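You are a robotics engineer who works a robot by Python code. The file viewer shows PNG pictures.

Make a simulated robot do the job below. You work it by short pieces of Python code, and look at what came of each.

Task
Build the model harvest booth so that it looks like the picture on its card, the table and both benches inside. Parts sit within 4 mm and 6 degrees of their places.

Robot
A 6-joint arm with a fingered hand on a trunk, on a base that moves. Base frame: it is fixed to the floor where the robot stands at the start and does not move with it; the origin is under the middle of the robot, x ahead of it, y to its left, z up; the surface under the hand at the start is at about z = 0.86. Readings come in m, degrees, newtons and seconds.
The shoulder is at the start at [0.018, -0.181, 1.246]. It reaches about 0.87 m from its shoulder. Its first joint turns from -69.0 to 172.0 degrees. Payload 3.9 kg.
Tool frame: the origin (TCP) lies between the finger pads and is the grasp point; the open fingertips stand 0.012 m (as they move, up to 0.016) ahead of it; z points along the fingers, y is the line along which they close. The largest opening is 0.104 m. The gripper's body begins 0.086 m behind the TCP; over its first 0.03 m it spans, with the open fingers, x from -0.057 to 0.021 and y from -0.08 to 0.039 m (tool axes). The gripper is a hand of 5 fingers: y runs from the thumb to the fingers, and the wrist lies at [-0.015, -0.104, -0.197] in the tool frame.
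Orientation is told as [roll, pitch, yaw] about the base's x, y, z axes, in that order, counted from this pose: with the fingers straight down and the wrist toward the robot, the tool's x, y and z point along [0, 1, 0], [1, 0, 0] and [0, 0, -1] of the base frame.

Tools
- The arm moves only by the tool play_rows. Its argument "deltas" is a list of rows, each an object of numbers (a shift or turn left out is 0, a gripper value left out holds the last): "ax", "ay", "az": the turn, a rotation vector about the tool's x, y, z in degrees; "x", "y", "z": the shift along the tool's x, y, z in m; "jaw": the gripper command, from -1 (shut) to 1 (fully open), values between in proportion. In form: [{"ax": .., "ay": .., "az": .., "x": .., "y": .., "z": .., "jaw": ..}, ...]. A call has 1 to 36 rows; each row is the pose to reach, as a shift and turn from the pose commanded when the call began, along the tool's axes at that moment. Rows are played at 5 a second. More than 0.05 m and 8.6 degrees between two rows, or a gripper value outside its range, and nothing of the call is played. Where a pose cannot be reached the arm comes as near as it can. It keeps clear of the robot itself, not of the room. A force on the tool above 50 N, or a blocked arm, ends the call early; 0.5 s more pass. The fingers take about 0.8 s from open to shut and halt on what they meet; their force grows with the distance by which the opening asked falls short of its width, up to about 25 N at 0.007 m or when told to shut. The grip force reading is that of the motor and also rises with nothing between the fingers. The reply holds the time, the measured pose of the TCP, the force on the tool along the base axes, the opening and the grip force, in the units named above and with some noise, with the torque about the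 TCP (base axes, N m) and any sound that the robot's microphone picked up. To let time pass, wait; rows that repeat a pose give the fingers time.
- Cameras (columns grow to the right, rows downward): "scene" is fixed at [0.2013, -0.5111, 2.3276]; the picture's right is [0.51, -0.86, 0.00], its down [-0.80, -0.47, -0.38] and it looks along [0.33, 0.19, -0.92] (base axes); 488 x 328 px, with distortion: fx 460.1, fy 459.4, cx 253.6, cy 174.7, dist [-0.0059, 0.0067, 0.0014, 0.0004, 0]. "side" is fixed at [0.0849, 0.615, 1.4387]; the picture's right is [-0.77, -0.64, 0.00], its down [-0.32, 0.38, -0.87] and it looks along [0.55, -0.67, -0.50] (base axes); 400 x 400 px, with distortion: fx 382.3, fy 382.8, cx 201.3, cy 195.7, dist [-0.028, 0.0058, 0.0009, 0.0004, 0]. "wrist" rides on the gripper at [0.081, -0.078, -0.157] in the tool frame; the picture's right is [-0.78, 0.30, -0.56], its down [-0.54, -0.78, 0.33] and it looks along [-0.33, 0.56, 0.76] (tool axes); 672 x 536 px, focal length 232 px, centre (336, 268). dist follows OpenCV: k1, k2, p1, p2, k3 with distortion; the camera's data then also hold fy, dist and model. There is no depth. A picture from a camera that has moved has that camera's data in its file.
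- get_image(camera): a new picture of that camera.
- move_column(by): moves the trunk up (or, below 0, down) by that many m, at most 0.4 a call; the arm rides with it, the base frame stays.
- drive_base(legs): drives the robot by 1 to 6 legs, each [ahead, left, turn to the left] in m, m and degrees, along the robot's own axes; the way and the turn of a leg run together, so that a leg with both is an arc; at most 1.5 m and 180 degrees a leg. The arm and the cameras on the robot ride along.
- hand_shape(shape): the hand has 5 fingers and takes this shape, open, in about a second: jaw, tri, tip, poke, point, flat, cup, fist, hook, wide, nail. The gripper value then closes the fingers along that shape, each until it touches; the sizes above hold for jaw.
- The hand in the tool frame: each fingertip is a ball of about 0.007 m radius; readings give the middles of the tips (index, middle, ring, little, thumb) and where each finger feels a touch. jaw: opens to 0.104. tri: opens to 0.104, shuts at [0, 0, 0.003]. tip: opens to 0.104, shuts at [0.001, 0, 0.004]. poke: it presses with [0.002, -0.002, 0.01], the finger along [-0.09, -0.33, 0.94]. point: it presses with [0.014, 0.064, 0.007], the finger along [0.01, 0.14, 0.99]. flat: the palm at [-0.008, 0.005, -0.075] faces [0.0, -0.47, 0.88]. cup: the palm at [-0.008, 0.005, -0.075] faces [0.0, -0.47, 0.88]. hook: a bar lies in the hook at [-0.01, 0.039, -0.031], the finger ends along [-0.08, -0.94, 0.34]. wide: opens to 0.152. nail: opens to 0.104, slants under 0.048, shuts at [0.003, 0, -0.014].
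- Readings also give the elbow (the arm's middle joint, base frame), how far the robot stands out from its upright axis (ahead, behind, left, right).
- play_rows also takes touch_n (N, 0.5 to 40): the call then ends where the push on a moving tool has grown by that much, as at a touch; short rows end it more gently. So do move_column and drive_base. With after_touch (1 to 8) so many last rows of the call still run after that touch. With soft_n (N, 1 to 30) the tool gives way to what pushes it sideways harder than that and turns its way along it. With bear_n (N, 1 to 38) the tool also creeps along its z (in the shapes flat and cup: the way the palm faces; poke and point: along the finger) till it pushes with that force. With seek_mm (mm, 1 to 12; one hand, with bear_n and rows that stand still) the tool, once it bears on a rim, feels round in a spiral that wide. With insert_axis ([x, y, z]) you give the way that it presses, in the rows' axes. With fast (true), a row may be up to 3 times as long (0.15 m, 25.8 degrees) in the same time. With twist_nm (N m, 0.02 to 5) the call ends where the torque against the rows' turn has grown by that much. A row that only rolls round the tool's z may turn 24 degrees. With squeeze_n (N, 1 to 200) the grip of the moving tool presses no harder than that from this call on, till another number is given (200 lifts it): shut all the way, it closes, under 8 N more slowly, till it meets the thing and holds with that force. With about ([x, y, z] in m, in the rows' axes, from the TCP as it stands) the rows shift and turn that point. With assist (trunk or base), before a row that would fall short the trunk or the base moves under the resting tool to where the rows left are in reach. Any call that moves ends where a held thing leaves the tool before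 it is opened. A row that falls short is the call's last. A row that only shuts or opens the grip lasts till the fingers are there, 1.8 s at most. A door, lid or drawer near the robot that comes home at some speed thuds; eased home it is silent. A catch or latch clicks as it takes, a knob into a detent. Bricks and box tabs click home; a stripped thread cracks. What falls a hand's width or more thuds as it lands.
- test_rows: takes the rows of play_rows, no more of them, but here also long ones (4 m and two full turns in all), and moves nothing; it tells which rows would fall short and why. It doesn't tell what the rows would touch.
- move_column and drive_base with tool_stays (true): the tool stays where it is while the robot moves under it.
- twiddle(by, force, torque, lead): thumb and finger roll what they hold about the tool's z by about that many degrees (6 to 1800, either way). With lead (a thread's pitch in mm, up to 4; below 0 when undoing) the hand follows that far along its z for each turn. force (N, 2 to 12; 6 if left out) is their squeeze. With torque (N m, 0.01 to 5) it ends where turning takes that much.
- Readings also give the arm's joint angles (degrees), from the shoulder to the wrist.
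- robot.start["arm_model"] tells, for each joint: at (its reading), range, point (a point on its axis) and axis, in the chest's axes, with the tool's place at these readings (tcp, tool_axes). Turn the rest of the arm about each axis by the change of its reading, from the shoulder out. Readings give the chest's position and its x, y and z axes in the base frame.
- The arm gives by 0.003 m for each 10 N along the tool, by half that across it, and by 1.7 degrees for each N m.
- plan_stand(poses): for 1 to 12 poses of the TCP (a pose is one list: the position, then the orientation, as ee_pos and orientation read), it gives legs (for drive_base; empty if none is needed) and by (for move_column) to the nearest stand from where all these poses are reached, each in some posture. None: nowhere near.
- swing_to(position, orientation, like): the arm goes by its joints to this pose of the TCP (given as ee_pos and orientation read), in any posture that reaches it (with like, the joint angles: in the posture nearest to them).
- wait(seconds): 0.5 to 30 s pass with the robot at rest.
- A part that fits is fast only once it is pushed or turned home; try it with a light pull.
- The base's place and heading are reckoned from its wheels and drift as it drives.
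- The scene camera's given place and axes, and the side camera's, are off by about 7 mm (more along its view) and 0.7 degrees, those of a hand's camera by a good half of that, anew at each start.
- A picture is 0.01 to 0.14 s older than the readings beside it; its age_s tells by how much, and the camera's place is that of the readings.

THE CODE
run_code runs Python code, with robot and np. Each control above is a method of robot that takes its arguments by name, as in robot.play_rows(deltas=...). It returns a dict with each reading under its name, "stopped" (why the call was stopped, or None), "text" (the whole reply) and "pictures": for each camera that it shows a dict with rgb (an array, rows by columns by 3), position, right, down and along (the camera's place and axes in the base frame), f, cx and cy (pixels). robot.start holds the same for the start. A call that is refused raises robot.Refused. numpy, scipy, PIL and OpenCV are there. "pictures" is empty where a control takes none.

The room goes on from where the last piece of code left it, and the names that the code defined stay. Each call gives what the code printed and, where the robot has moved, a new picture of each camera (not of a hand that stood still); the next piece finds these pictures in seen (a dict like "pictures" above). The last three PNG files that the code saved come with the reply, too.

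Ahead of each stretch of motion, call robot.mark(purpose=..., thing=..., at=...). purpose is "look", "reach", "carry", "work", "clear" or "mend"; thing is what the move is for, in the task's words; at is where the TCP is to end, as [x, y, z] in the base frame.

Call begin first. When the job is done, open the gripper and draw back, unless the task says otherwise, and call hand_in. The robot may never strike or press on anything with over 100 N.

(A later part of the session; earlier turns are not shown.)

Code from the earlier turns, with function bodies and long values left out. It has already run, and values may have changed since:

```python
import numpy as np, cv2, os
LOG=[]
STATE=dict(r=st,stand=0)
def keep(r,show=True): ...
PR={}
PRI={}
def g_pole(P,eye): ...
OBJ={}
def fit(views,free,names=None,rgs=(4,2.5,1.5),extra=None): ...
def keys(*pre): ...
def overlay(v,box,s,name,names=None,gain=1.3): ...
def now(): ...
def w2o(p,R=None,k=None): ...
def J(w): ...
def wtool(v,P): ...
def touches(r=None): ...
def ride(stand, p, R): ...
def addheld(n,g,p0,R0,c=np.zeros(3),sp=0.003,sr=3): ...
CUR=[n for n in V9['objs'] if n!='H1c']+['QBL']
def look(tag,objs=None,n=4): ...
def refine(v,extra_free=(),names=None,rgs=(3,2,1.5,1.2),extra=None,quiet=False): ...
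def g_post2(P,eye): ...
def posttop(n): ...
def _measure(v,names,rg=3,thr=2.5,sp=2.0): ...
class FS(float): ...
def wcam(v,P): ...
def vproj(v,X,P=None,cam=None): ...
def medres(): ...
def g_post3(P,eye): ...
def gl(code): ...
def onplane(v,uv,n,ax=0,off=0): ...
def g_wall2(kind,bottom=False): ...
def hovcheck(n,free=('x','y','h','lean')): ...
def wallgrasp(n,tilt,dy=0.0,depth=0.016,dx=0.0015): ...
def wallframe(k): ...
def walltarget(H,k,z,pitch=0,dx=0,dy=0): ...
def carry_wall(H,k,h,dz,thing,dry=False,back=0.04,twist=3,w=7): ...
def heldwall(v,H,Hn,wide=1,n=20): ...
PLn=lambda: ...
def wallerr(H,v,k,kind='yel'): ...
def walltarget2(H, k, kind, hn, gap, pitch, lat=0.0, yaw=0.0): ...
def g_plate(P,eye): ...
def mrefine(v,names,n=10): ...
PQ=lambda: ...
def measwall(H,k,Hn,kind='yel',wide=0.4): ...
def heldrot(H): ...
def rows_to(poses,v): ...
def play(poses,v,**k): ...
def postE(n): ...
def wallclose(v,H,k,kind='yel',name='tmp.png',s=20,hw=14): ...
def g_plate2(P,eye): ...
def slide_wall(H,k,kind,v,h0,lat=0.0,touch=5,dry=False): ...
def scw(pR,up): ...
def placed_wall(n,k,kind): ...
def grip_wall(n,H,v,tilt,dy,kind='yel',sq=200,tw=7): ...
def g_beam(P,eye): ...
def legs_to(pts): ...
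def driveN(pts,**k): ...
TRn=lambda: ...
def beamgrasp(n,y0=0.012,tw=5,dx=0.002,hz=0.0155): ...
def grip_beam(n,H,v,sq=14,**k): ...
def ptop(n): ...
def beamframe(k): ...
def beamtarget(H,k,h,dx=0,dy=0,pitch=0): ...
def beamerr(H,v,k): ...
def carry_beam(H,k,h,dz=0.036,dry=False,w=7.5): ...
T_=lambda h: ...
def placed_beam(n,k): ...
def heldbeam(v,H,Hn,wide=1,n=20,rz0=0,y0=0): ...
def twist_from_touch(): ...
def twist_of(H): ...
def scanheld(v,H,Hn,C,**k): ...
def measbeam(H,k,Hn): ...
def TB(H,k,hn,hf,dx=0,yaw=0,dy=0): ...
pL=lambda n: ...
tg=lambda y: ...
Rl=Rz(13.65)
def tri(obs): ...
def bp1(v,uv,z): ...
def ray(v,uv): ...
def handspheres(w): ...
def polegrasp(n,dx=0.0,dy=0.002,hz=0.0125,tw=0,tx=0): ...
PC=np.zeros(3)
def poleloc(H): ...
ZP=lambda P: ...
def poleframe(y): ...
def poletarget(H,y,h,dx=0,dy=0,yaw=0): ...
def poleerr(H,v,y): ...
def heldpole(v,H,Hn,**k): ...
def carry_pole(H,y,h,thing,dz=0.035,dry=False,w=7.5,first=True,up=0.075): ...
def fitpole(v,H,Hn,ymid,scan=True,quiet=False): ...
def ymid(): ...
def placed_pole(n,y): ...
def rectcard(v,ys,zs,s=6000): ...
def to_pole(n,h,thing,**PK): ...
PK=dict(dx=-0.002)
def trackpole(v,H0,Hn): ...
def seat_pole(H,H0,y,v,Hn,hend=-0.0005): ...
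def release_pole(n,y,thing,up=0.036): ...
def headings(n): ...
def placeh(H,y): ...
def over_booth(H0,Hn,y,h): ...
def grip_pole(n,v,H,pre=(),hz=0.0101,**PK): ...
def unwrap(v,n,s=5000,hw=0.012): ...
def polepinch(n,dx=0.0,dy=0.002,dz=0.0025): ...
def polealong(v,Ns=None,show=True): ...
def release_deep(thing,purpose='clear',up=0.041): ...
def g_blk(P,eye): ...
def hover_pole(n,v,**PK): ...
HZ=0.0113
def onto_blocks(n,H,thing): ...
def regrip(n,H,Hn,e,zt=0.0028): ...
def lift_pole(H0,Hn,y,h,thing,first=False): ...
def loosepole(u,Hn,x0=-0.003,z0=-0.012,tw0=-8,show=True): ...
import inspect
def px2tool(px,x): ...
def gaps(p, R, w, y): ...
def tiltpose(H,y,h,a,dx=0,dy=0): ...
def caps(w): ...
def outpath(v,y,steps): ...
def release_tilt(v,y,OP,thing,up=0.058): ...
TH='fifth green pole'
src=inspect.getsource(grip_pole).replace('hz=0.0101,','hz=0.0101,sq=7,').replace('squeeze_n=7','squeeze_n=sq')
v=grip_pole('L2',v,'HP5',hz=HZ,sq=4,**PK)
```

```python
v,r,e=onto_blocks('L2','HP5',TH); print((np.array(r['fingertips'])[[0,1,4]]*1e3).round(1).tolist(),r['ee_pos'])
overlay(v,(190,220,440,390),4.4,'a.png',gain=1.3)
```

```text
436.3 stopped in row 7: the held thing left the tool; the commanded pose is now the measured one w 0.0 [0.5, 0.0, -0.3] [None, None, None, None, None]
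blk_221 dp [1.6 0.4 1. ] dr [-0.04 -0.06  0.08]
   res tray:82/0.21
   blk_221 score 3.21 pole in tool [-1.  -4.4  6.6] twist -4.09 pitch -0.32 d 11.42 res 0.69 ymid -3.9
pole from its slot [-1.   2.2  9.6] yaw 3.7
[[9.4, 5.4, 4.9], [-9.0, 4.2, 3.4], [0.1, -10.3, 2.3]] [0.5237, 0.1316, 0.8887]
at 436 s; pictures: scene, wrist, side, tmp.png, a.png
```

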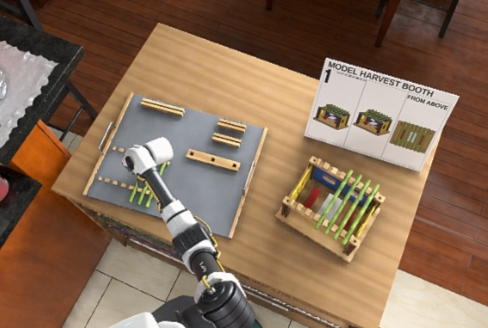

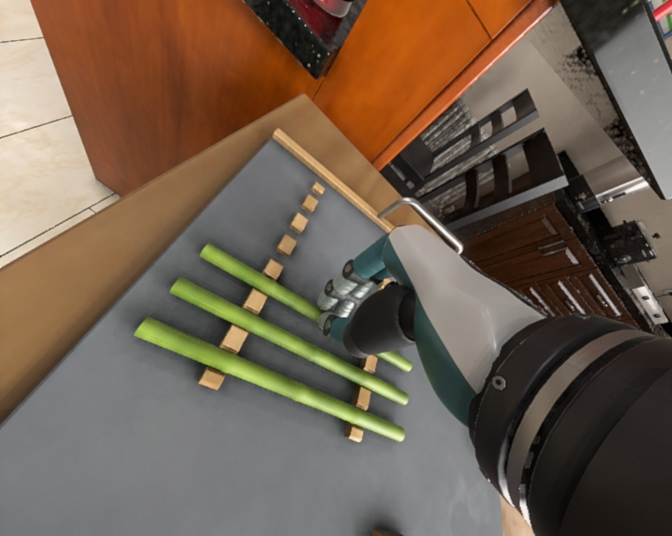

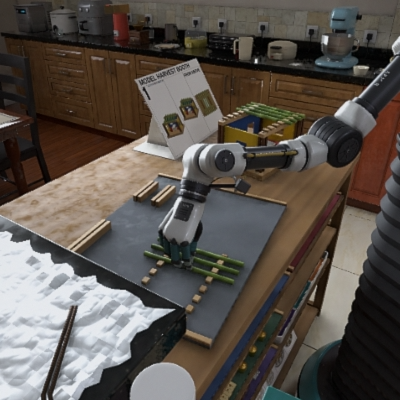

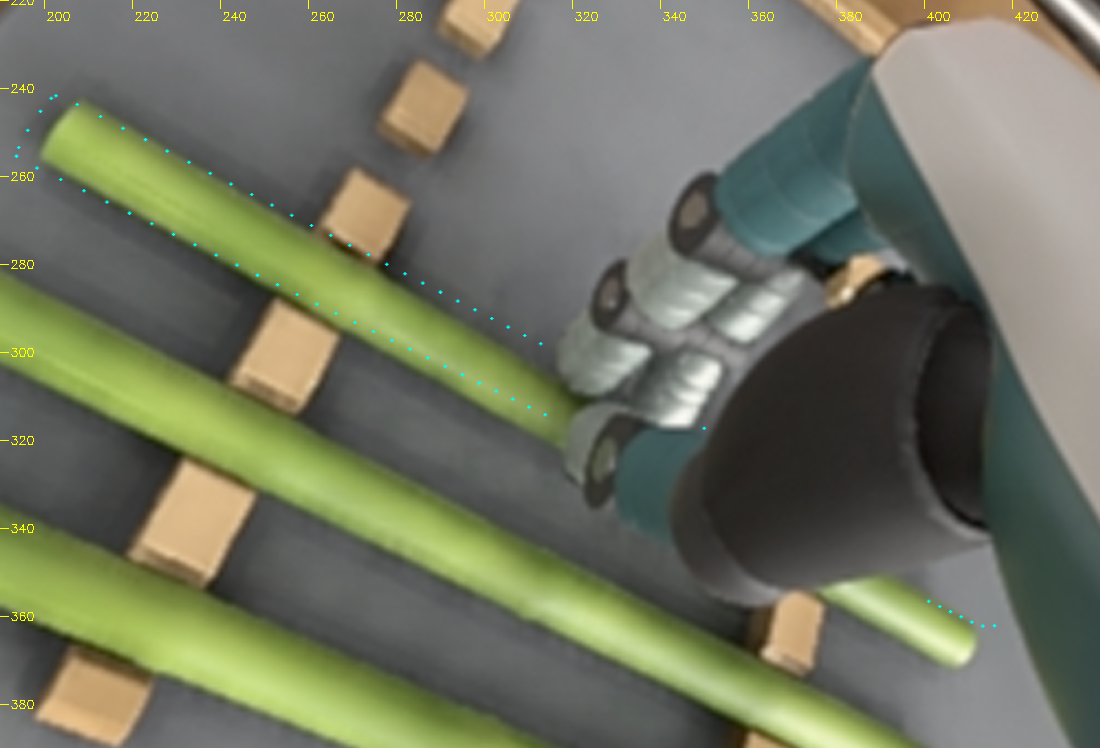

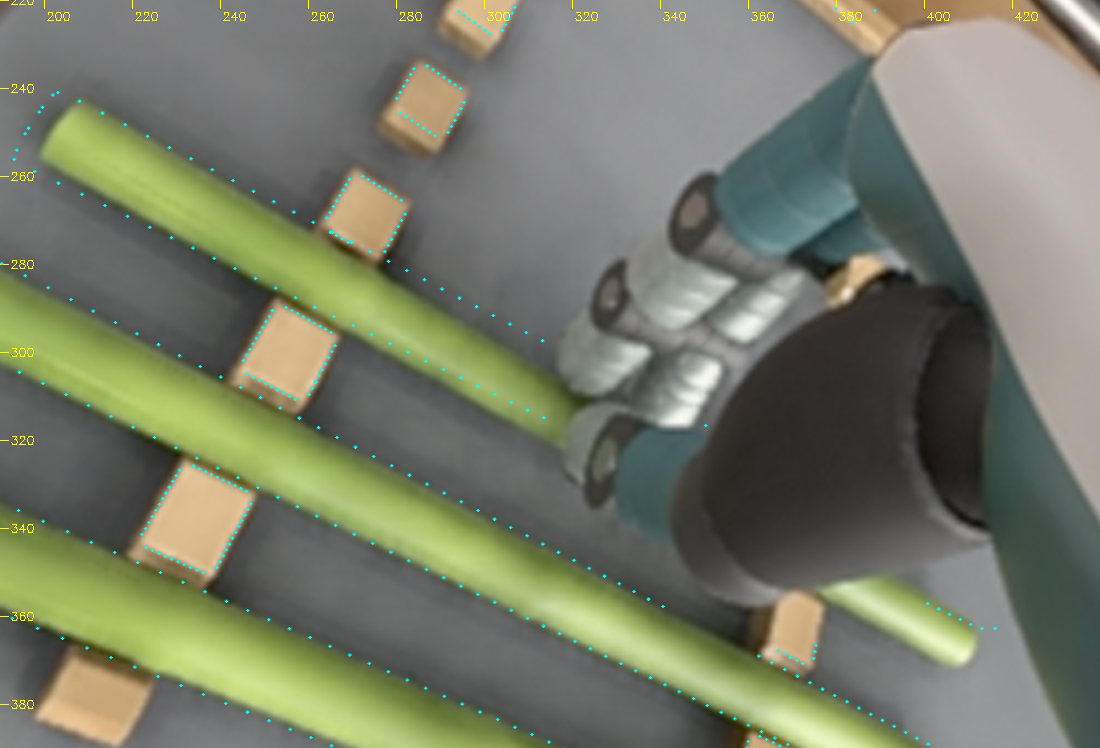

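```python
CUR.append('L2'); v['objs']=list(CUR)
print({k:(round(PR[k],4),PRI[k]) for k in keys('L2')})
old={k:PR[k] for k in keys('L2')}
refine(v,names=[n for n in TRn() if n!='L2'])
d0=PR['pole.d']; PR['pole.d']=0.0118
sd=fit([v],keys('L2'),names=['L2'],rgs=(4,3,2,1.5)); PR['pole.d']=d0
print({k:round(PR[k]-old[k],4) for k in old}); overlay(v,(190,220,440,390),4.4,'a.png',gain=1.3)
p,R=w2o(*wtool(v,PR)); print('grasp point in tool',(R.T@(polegrasp('L2',hz=0.013,**PK)[0]-p)*1e3).round(1))
print(STATE['r']['text'])
```

```text
{'L2.x': (np.float64(0.5242), (0.5286256250908545, 0.01)), 'L2.y': (np.float64(0.1296), (0.12806891593016073, 0.01)), 'L2.h': (np.float64(13.5634), (13.7, 3))}
blk_221 dp [1.7 0.4 1. ] dr [-0.04 -0.06  0.08]
   res tray:82/0.21
{'L2.x': np.float64(0.0003), 'L2.y': np.float64(0.0003), 'L2.h': np.float64(0.0332)}
grasp point in tool [-0.4 -4.4  9.1]
clock: 436.3
ee_pos: [0.5237, 0.1316, 0.8887]
orientation: [-0.3, -0.1, 102.8]
ft_force: [0.5, 0.0, -0.3]
torque: [0.01, 0.02, 0.0]
gripper_width: 0.0
grasp_force: 4.2
shape: tri
fingertips: [[0.0094, 0.0054, 0.0049], [-0.009, 0.0042, 0.0034], [-0.0252, -0.0081, -0.0549], [-0.0369, -0.0083, -0.0617], [0.0001, -0.0103, 0.0023]]
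joint angles: [37.0, 6.6, 0.0, 60.6, 28.6, -68.6, -41.3]
elbow: [0.37, -0.2213, 1.1012]
joints allow a turn about the tool's z of: [110.0, -30.0]
trunk travel left (down, up): [-0.45, 0.008]
robot x, y, heading: [0.0834, -0.3506, 67.9]
stands out: [0.669, 0.313, 0.284, 0.348]
chest position: [0.0738, -0.3797, 1.3459]
chest axes: [[0.378, 0.9258, -0.0018], [-0.9258, 0.378, 0.0025], [0.003, 0.0007, 1.0]]
stopped in row 7: the held thing left the tool; the commanded pose is now the measured one
at 436 s; pictures: a.png
```

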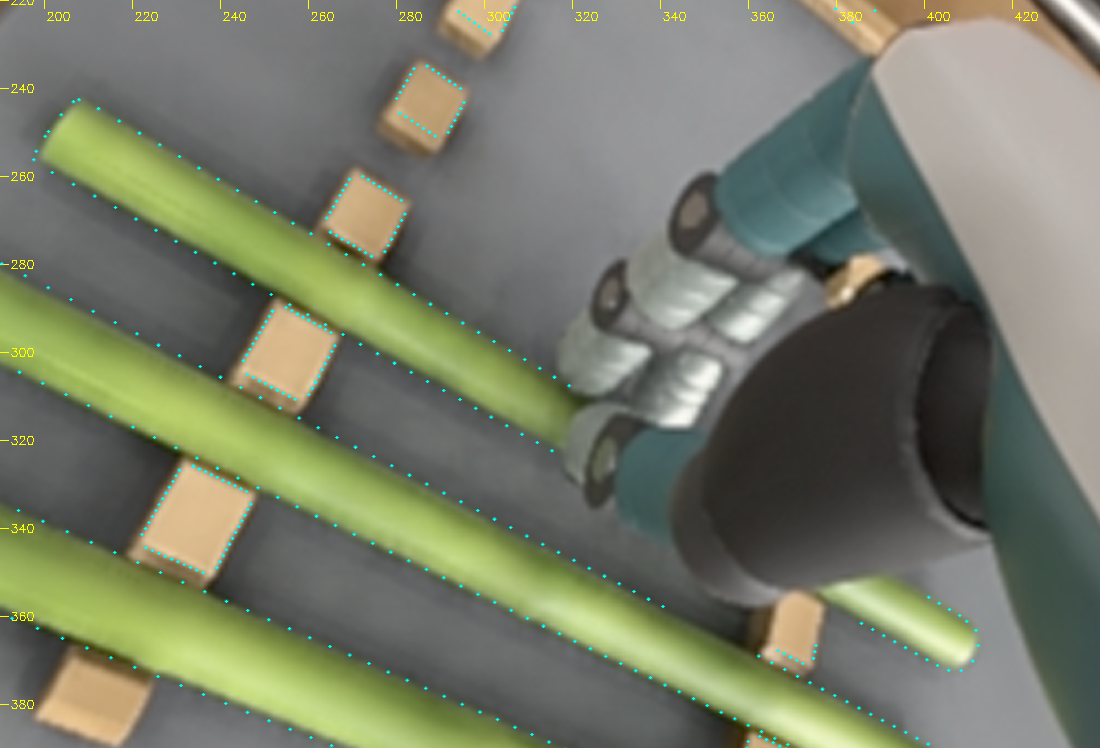

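```python
robot.mark(purpose='mend',thing=TH,at=polegrasp('L2',hz=HZ,**PK)[0].tolist())
v=grip_pole('L2',v,'HP5',pre=[dict(jaw=J(0.017),y=-0.0015)],hz=HZ-0.0002,sq=7,**dict(PK,dy=0.0025))
```

```text
rows 3 err 0.0000 sv 0.073 margin 30 maxdq 2 elbowz 1.104 W1z 1.104 qend [ 37.   7.  58.  30. -67. -43.]
  t 437.6 stop:  F [-0.7, 0.1, 1.1] w 0.0156 gf 0.0 miss [ 0.3 -1.3 -0.1] [-0.17  0.27  0.08] []
[None, [-0.0129, 0.0138, 0.0118], None, None, None]
low_222 dp [0.2 1.5 0.1] dr [-0.07 -0.07  0.06]
   res tray:81/0.23
grasp point in tool [ 0.4 -1.3  1.9]
438.7 None w 0.0067 gf 7.2 [-0.5, -0.3, 5.2] [[0.0092, 0.005, 0.0047], [-0.0103, 0.0058, 0.0057], None, None, [0.0012, -0.0095, 0.0062]]
[[8.5, 9.7, 3.9], [-9.1, 10.1, 3.6], [0.0, -12.1, 2.8]]
grip_223 dp [0.1 1.5 0.2] dr [-0.07 -0.06  0.05]
   res tray:83/0.28
pole in tool [-1.1 -1.9  7. ] 0.1 0.2
at 439 s; pictures: scene, wrist, side, a.png, b.png
```

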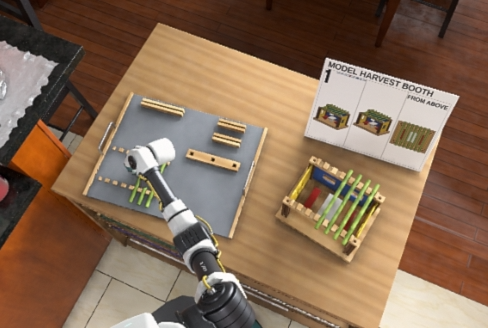

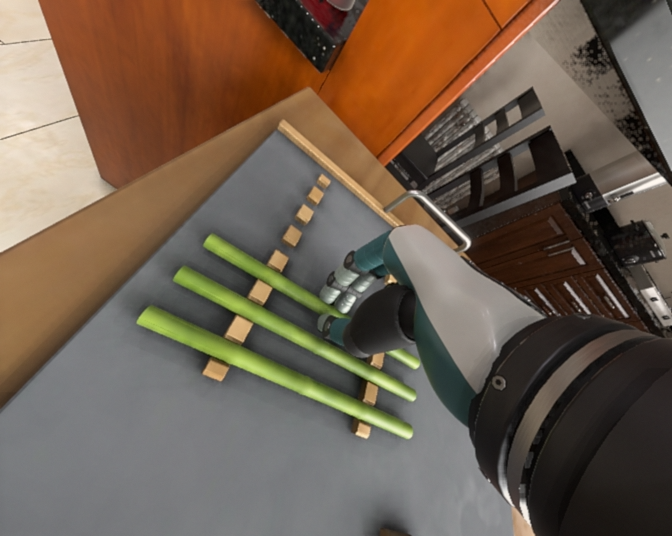

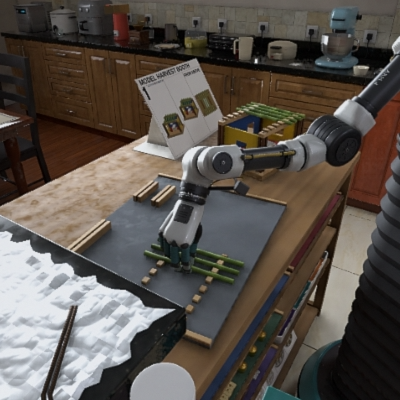

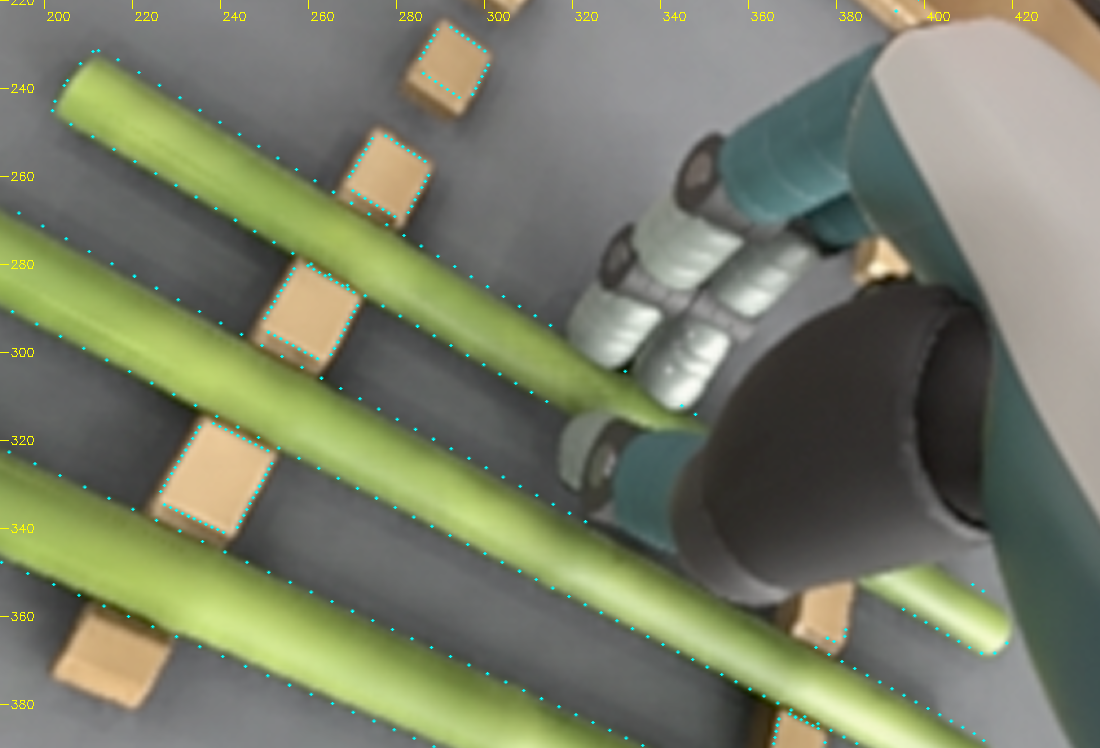

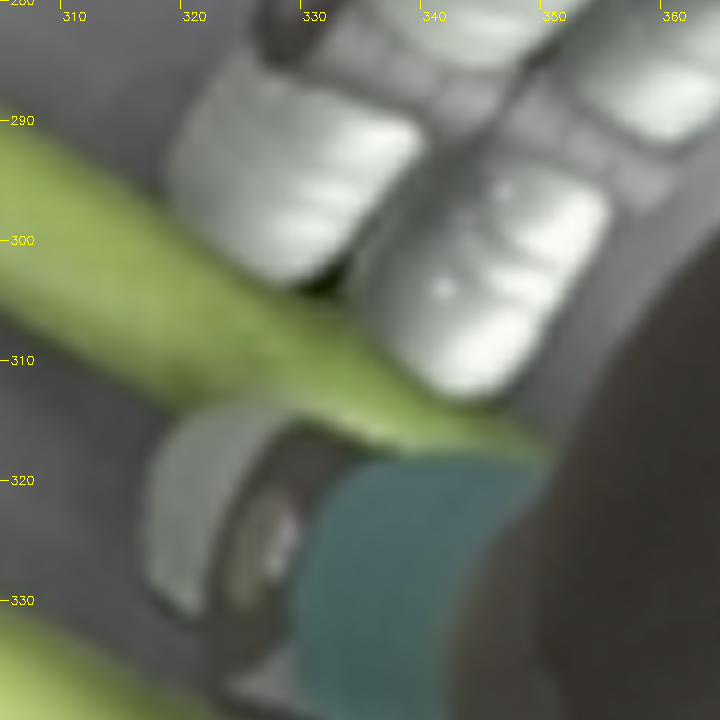

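```python
v,r,e=onto_blocks('L2','HP5',TH); print((np.array(r['fingertips'])[[0,1,4]]*1e3).round(1).tolist(),r['ee_pos'])
overlay(v,(190,220,440,390),4.4,'a.png',gain=1.3)
```

```text
440.4 None w 0.0053 [0.4, -0.7, -0.1] [[0.0087, 0.0053, 0.0057], [-0.0091, 0.005, 0.0063], None, None, [-0.0005, -0.0061, 0.0051]]
blk_224 dp [ 0.1  2.3 -0.3] dr [-0.03 -0.05  0.06]
   res tray:78/0.19
   blk_224 score 5.28 pole in tool [-1.5 -3.   7.1] twist 1.31 pitch 0.19 d 12.07 res 0.13 ymid -2.0
pole from its slot [-0.2 13.4  8.4] yaw -1.2
[[8.5, 9.7, 3.9], [-9.1, 10.1, 3.6], [0.0, -12.1, 2.8]] [0.5243, 0.1397, 0.8883]
at 440 s; pictures: scene, wrist, side, tmp.png, a.png
```

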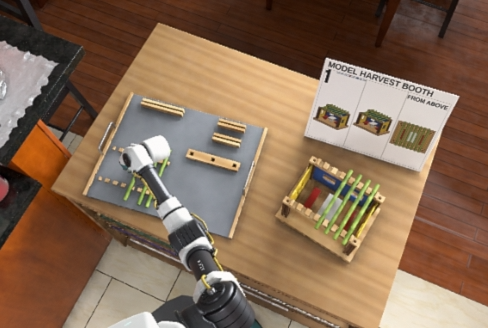

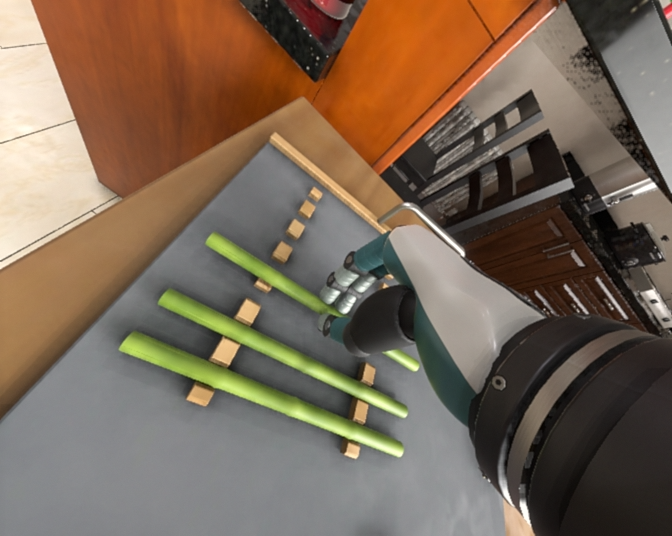

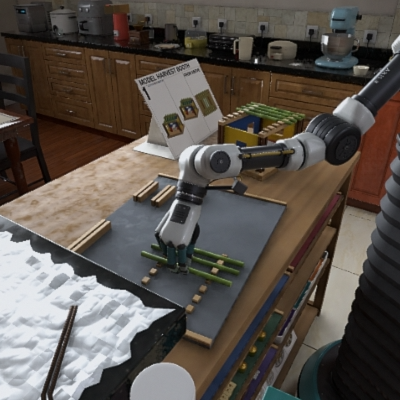

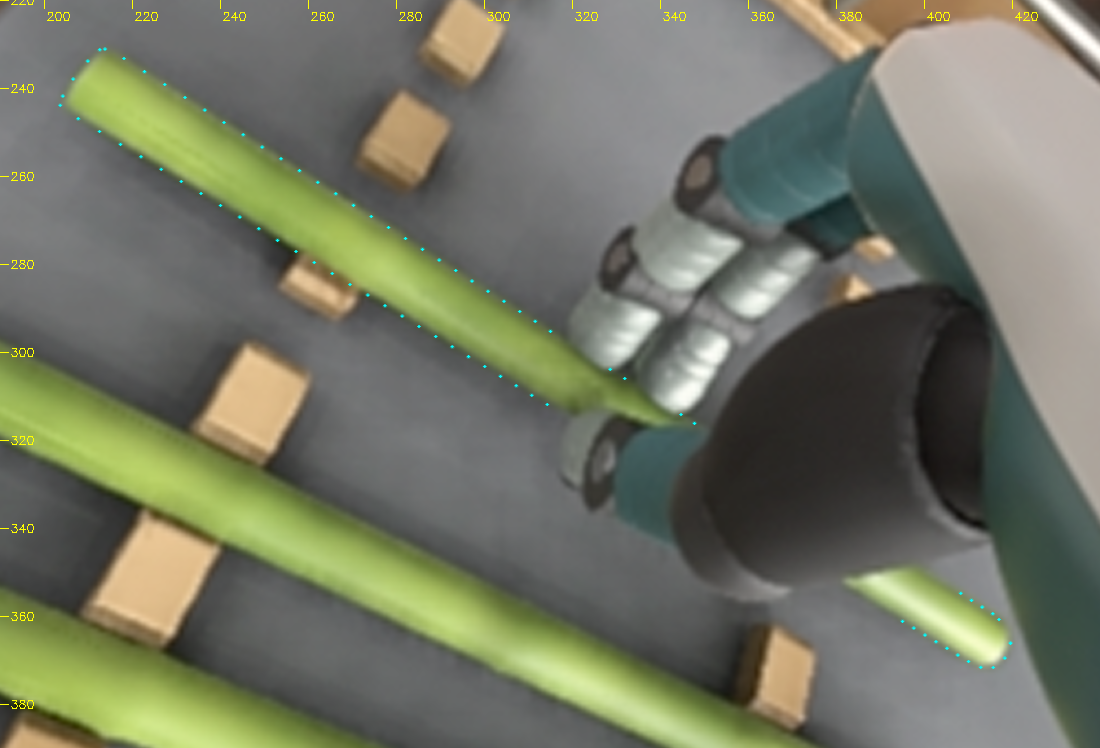

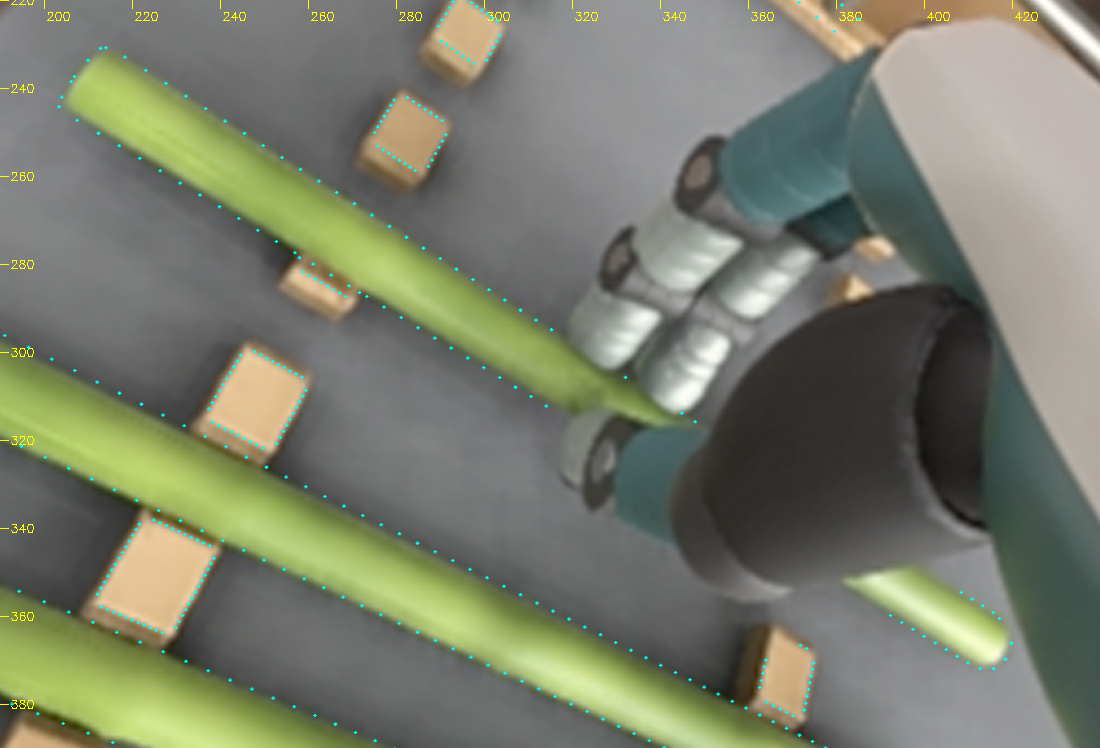

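```python
def regrip(n,H,Hn,e,zt=0.0042,sq=5):
    a=poleloc(H+'b')[0]; dz=float(e[2]-0.008+a[2]-zt); print('dz',dz); assert 0.002<dz<0.006
    y=float(np.clip(a[1]+0.002,-0.0015,0.0015))
    r=keep(robot.play_rows(deltas=[dict(jaw=J(0.016),z=0.0005),dict(z=dz,y=y),dict(z=dz,y=y,jaw=-1),dict(z=dz,y=y,jaw=-1)],squeeze_n=sq),False); STATE['pred']=None
    print(r['clock'],r['stopped'],r['ee_pos'],'w',r['gripper_width'],'gf',r['grasp_force'],r['ft_force'],touches()); print((np.array(r['fingertips'])[[0,1,4]]*1e3).round(1).tolist())
    v=look('grip2'); refine(v,names=TRn()); p,R=wtool(v,PR); c=OBJ[n]['pose'](PR)[0]+Rl@[e[0],e[1],0.008]
    addheld(Hn+'t',g_pole,R.T@(c-p),R.T@Rl,PC); trackpole(v,Hn+'t',Hn); return v
robot.mark(purpose='reach',thing=TH,at=(now()[0]-[0,0,0.0033]).tolist())
v=regrip('L2','HP5','HQ5',e); placeh('HQ5',0.03)
```

```text
dz 0.003288096419064964
442.7 None [0.5224, 0.1404, 0.8852] w 0.0061 gf 4.5 [0.2, 0.3, 0.5] [[0.0093, 0.0049, 0.0036], [-0.0096, 0.0051, 0.0038], None, None, [0.0, -0.0067, 0.0027]]
[[8.5, 9.7, 3.9], [-9.1, 10.1, 3.6], [0.0, -12.1, 2.8]]
grip2_225 dp [1.3 1.5 1.3] dr [-0.04 -0.08  0.07]
   res tray:79/0.23
   grip2_225 score 5.33 pole in tool [-1.8 -2.9  4.2] twist 1.24 pitch 0.31 d 12.10 res 0.17 ymid -2.2
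[(23, (0.071, 10)), (26, (0.07, 12)), (29, (0.067, 15)), (32, (0.062, 20)), (35, (0.055, 26)), (38, (0.044, 34)), (41, (0.028, 47)), (44, None)]
at 443 s; pictures: scene, wrist, side, tmp.png
```

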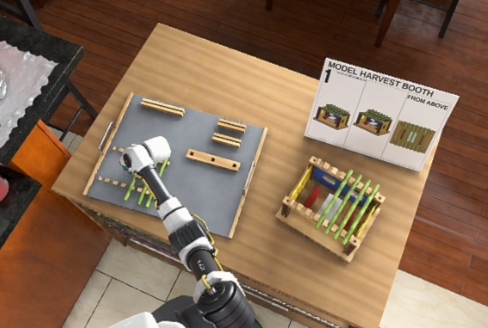

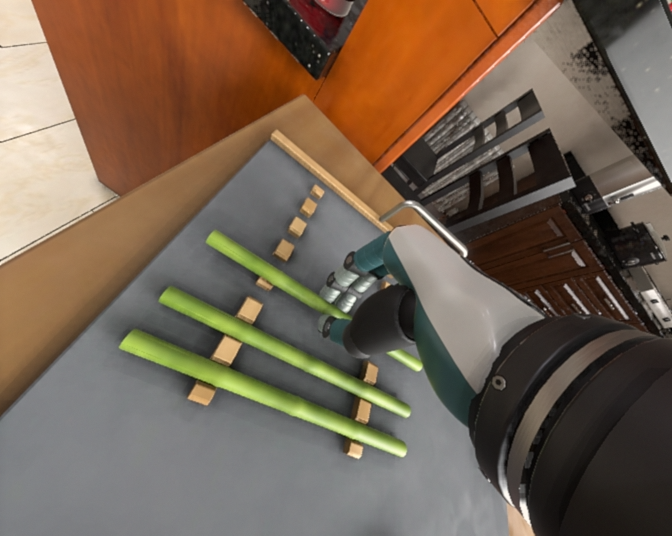

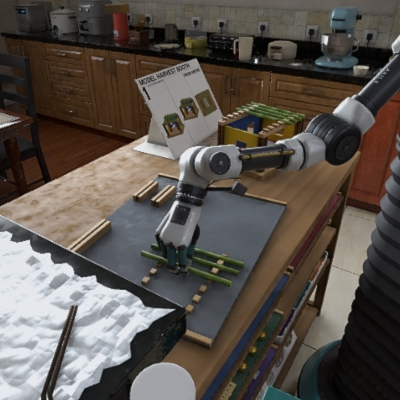

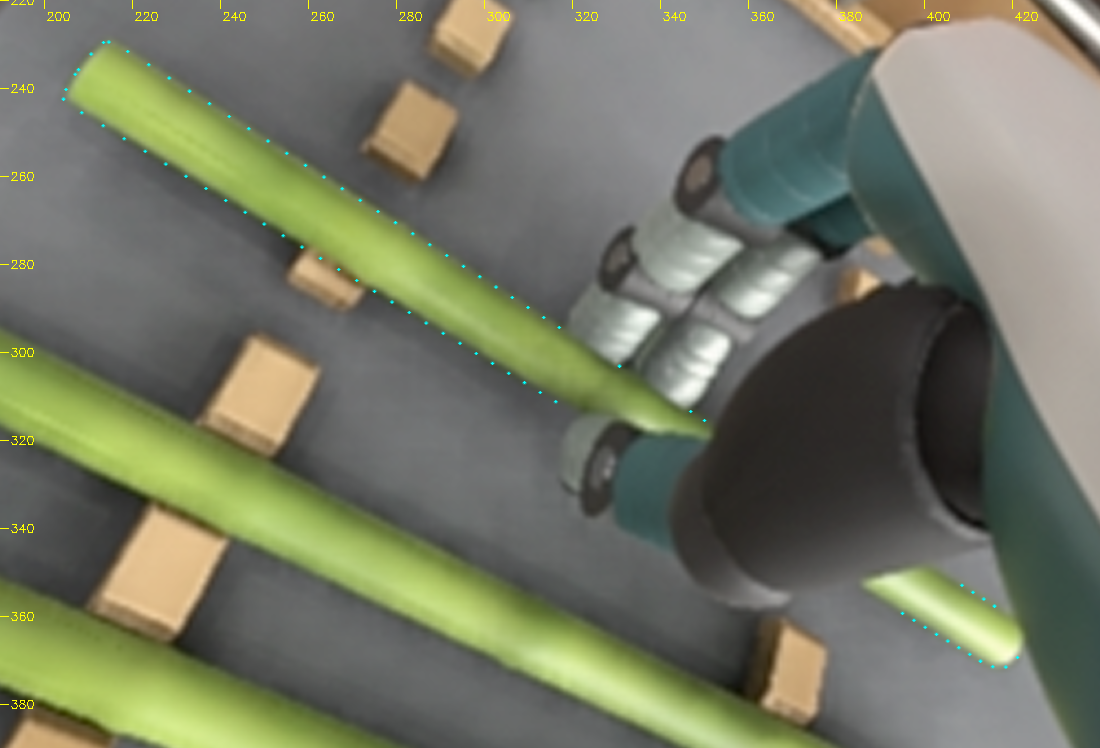

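```python
u=lift_pole('HQ5','HR5',0.03,34,TH,first=True)
```

```text
clear: hand-L1 46mm@4, held-L1 48mm@4, held-LK 50mm@4, hand-L0 52mm@4
   base gap 0.030   clear: hand-QP3 28mm@24, held-QMB 29mm@23, held-QMF 29mm@23, held-QP3 34mm@24
rows 14 err 0.0001 sv 0.058 margin 23 maxdq 7 elbowz 1.100 W1z 1.109 qend [ 27.  52.  85.  81. -92. -51.]
   test: every row is in reach
rows 14 err 0.0001 sv 0.058 margin 23 maxdq 7 elbowz 1.100 W1z 1.109 qend [ 27.  52.  85.  81. -92. -51.]
  t 446.0 stop:  F [-0.2, 0.8, -0.1] w 0.0074 gf 5.3 miss [ 1.2 -2.2  0.1] [ 0.07 -0.08 -0.12] []
[[0.0084, 0.0047, 0.0034], [-0.0095, 0.0045, 0.0041], None, None, [-0.0002, -0.0076, 0.0026]]
   car_226 score 4.86 pole in tool [-2.  -3.   4.2] twist 0.52 pitch 0.30 d 11.49 res 0.23 ymid -2.5
[[8.5, 9.7, 3.9], [-9.1, 10.1, 3.6], [0.0, -12.1, 2.8]]
at 446 s; pictures: scene, wrist, side, tmp.png
```

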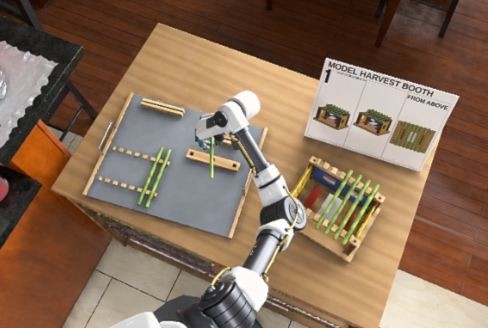

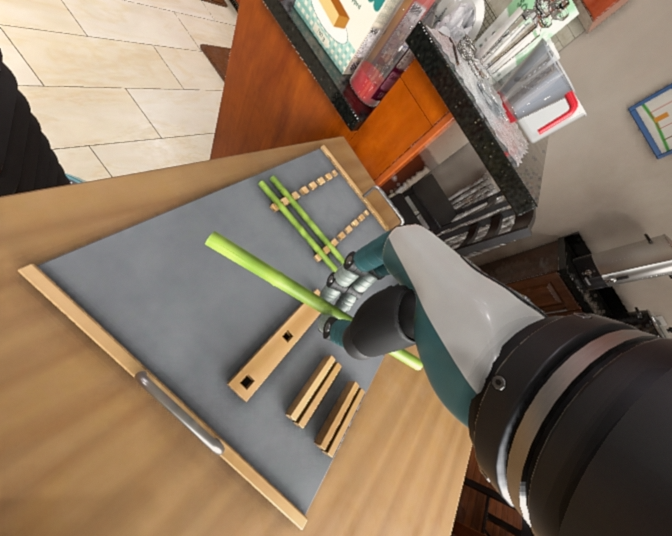

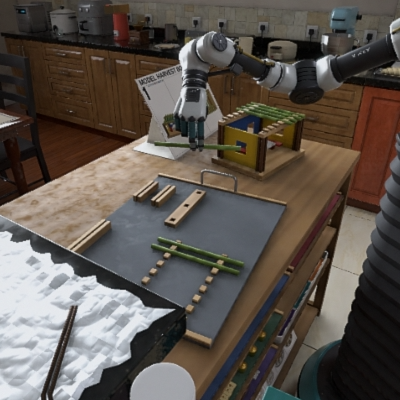

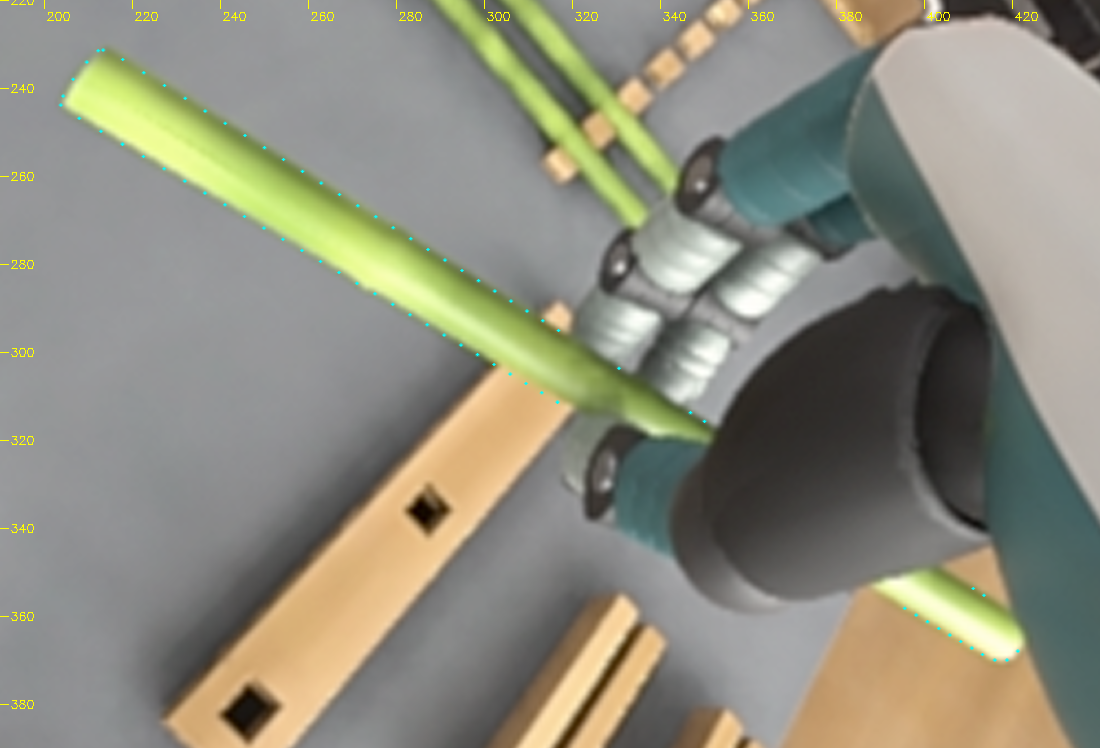

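```python
v=over_booth('HR5','HS5',0.03,34); print(touches())
for a in (0,6,10): print(a,gaps(*tiltpose('HS5',0.03,0,a),0.0075,0.03).round(1))
```

```text
base gap 0.030   clear: hand-QP3 27mm@24, held-QMF 28mm@24, held-QMB 29mm@24, held-QP3 32mm@24
stopped: None | clock=447.9 ee_pos=[0.7181, -0.4623, 1.0566] orient=[0.2, 0.1, 87.8] ft_for=[1.1, 0.0, 0.5] torque=[0.0, 0.0, 0.04] grippe=0.0075 grasp_=5.1 joint=[26.6, 51.7, 0.0, 86.7, 80.7, -92.1, -49.8] robot=[0.0819, -0.3553, 33.3]
    touch: [[0.0094, 0.0052, 0.0044], [-0.0091, 0.0047, 0.0041], -, -, [0.0004, -0.0066, 0.003]]
st35.x -3.90±1.04; st35.y 4.92±1.01; st35.h 0.43±0.10; v_st_227.z 0.44±0.06
   res plate:65/0.16 tray:286/0.38 QBR:19/0.20 QFL:4/0.32 QFR:10/0.99 QB1:102/0.51 QB2:111/0.83 QTB:108/0.63 QWR:174/1.09 QWL:115/0.25 QWB:108/0.34 QMB:211/0.46 QMF:523/0.59 QP0:125/0.54 QP1:117/0.77 QP2:121/0.70 QP3:89/0.49
st_227 dp [-0.1 -0.5  0.8] dr [ 0.22 -0.04  0.06]
   res plate:65/0.25 tray:286/0.65 QBR:19/0.37 QFL:4/0.34 QFR:9/1.01 QB1:96/0.50 QB2:67/0.27 QTB:99/0.54 QWR:81/0.85 QWL:112/0.25 QWB:103/0.37 QMB:205/0.32 QMF:553/0.51 QP0:128/0.78 QP1:102/0.80 QP2:107/0.78 QP3:88/0.48
   st_227 score 4.04 pole in tool [-1.8 -2.8  4.1] twist 0.24 pitch 0.32 d 12.30 res 0.56 ymid -2.2
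along -1.00; front (y,h) [-7.45 36.15] back [-5.94 36.68]
[[0.0094, 0.0052, 0.0044], [-0.0091, 0.0047, 0.0041], None, None, [0.0004, -0.0066, 0.003]]
0 [ 5.7 -3.9  1.3]
6 [ 7.5 -3.9  1.3]
10 [ 8.6 -3.9  1.3]
at 448 s; pictures: scene, wrist, side, tmp.png, a.png
```

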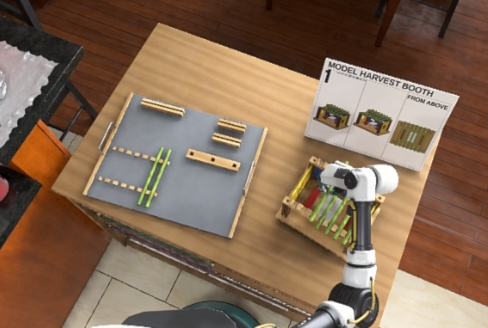

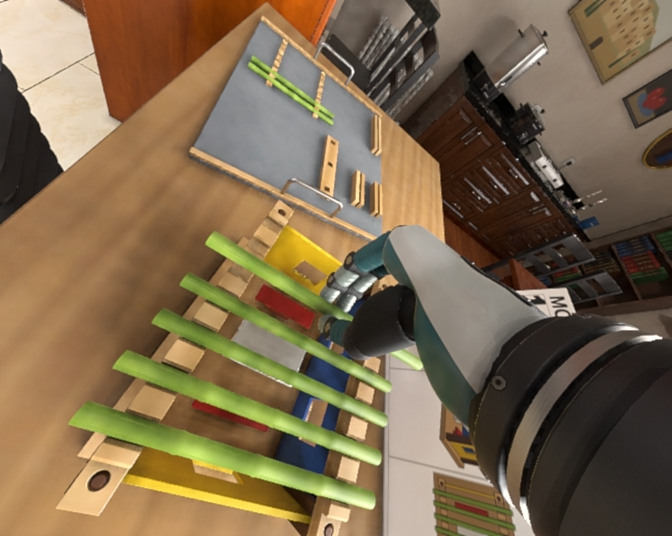

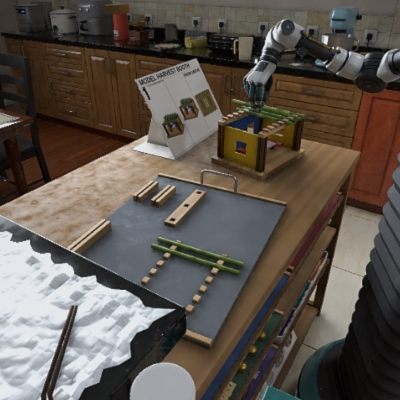

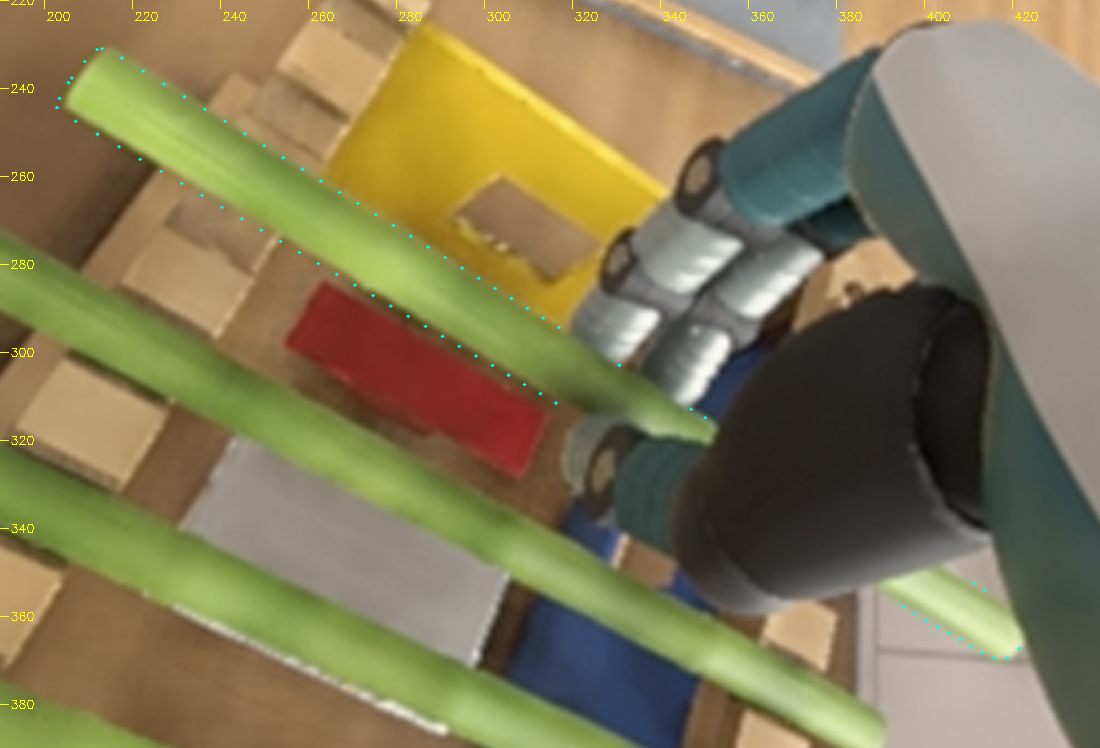

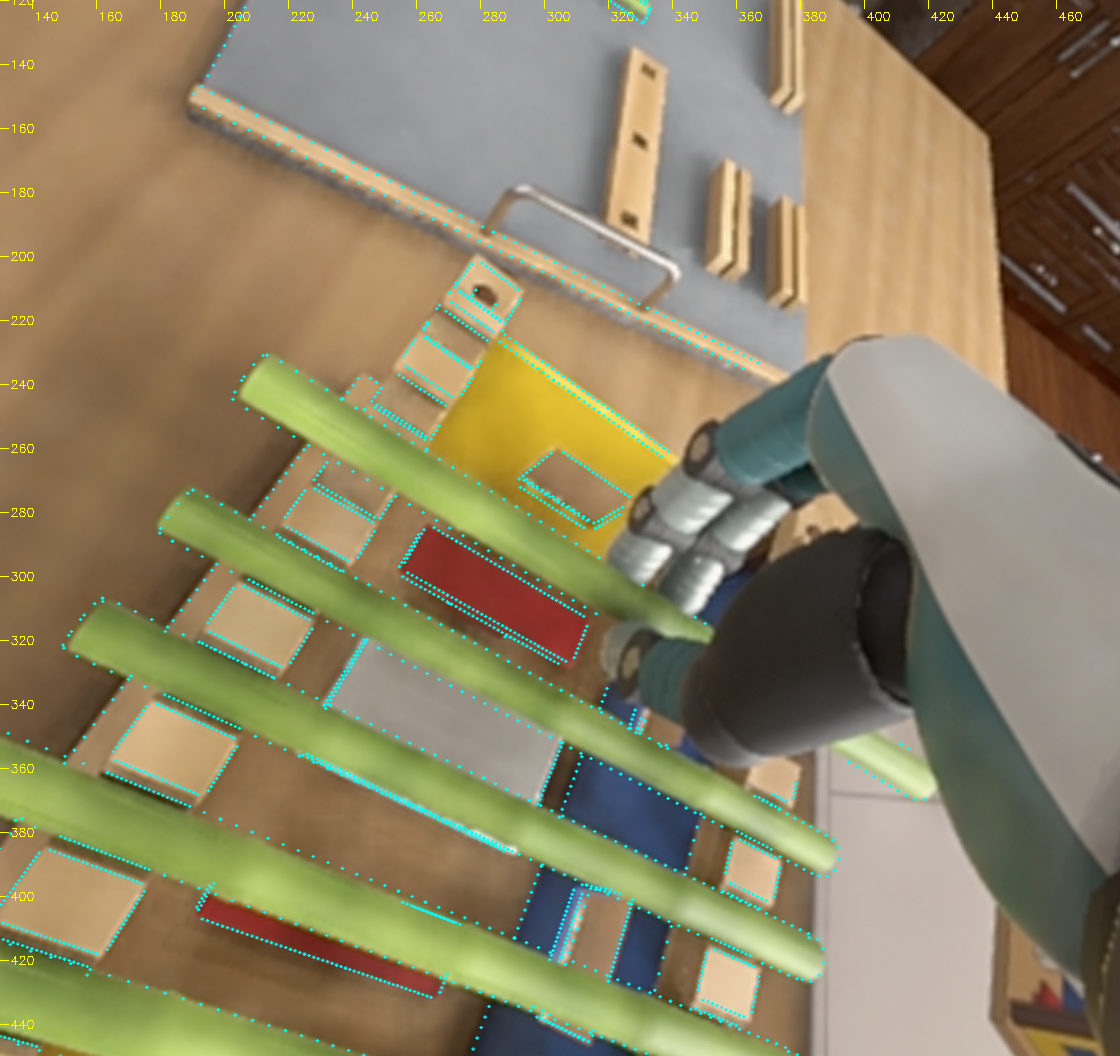

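```python
v,c,o=seat_pole('HR5','HR5',0.03,v,'HT5',hend=0.0)
p,R=wtool(v,PR); print(gaps(p,R,0.0085,0.03).round(1)); overlay(v,(150,190,440,400),4,'a.png',names=['HT5','QP3','QMF','QMB'])
OP=outpath(v,0.03,[(0.015,0),(0.015,0.002),(0.015,0.006),(0.015,0.014)])
```

```text
clear: hand-QP3 7mm@7, hand-QMB 30mm@7, hand-QP2 33mm@7, hand-QMF 51mm@7
rows 8 err 0.0001 sv 0.059 margin 23 maxdq 2 elbowz 1.160 W1z 1.249 qend [ 26.  48.  82.  77. -91. -54.]
  t 450.0 stop:  F [-0.4, -0.3, 1.7] w 0.0061 gf 4.9 miss [-0.1  1.5  0. ] [-0.35  0.17 -0.09] []
[[0.0083, 0.0036, 0.0048], [-0.0086, 0.004, 0.0039], None, None, [0.0001, -0.0069, 0.003]]
seat_228 dp [ 1.4 -0.6  0.6] dr [0.27 0.15 0.01]
   res QBR:19/0.39 QB1:70/0.60 QB2:133/0.59 QTB:38/0.47 QWR:59/0.12 QWL:135/0.16 QWB:77/0.24 QMB:190/0.32 QMF:596/0.52 QP0:74/0.67 QP1:84/0.76 QP2:108/0.41 QP3:86/0.52
   seat_228 score 4.37 pole in tool [-1.8 -3.9  4.1] twist -0.01 pitch 0.33 d 11.54 res 0.28 ymid -2.9
along 1.10; front (y,h) [-0.63  1.09] back [0.64 0.28]
[ 6.7 -4.3  3. ]
0.015 0 -2.6 [2.1 1.3 3.6]
0.015 0.002 -3.0 [3.  2.3 3.5]
0.015 0.006 -3.0 [5.4 4.  4.7]
0.015 0.014 -3.0 [10.6  9.3  9.2]
at 450 s; pictures: scene, wrist, side, tmp.png, a.png
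```

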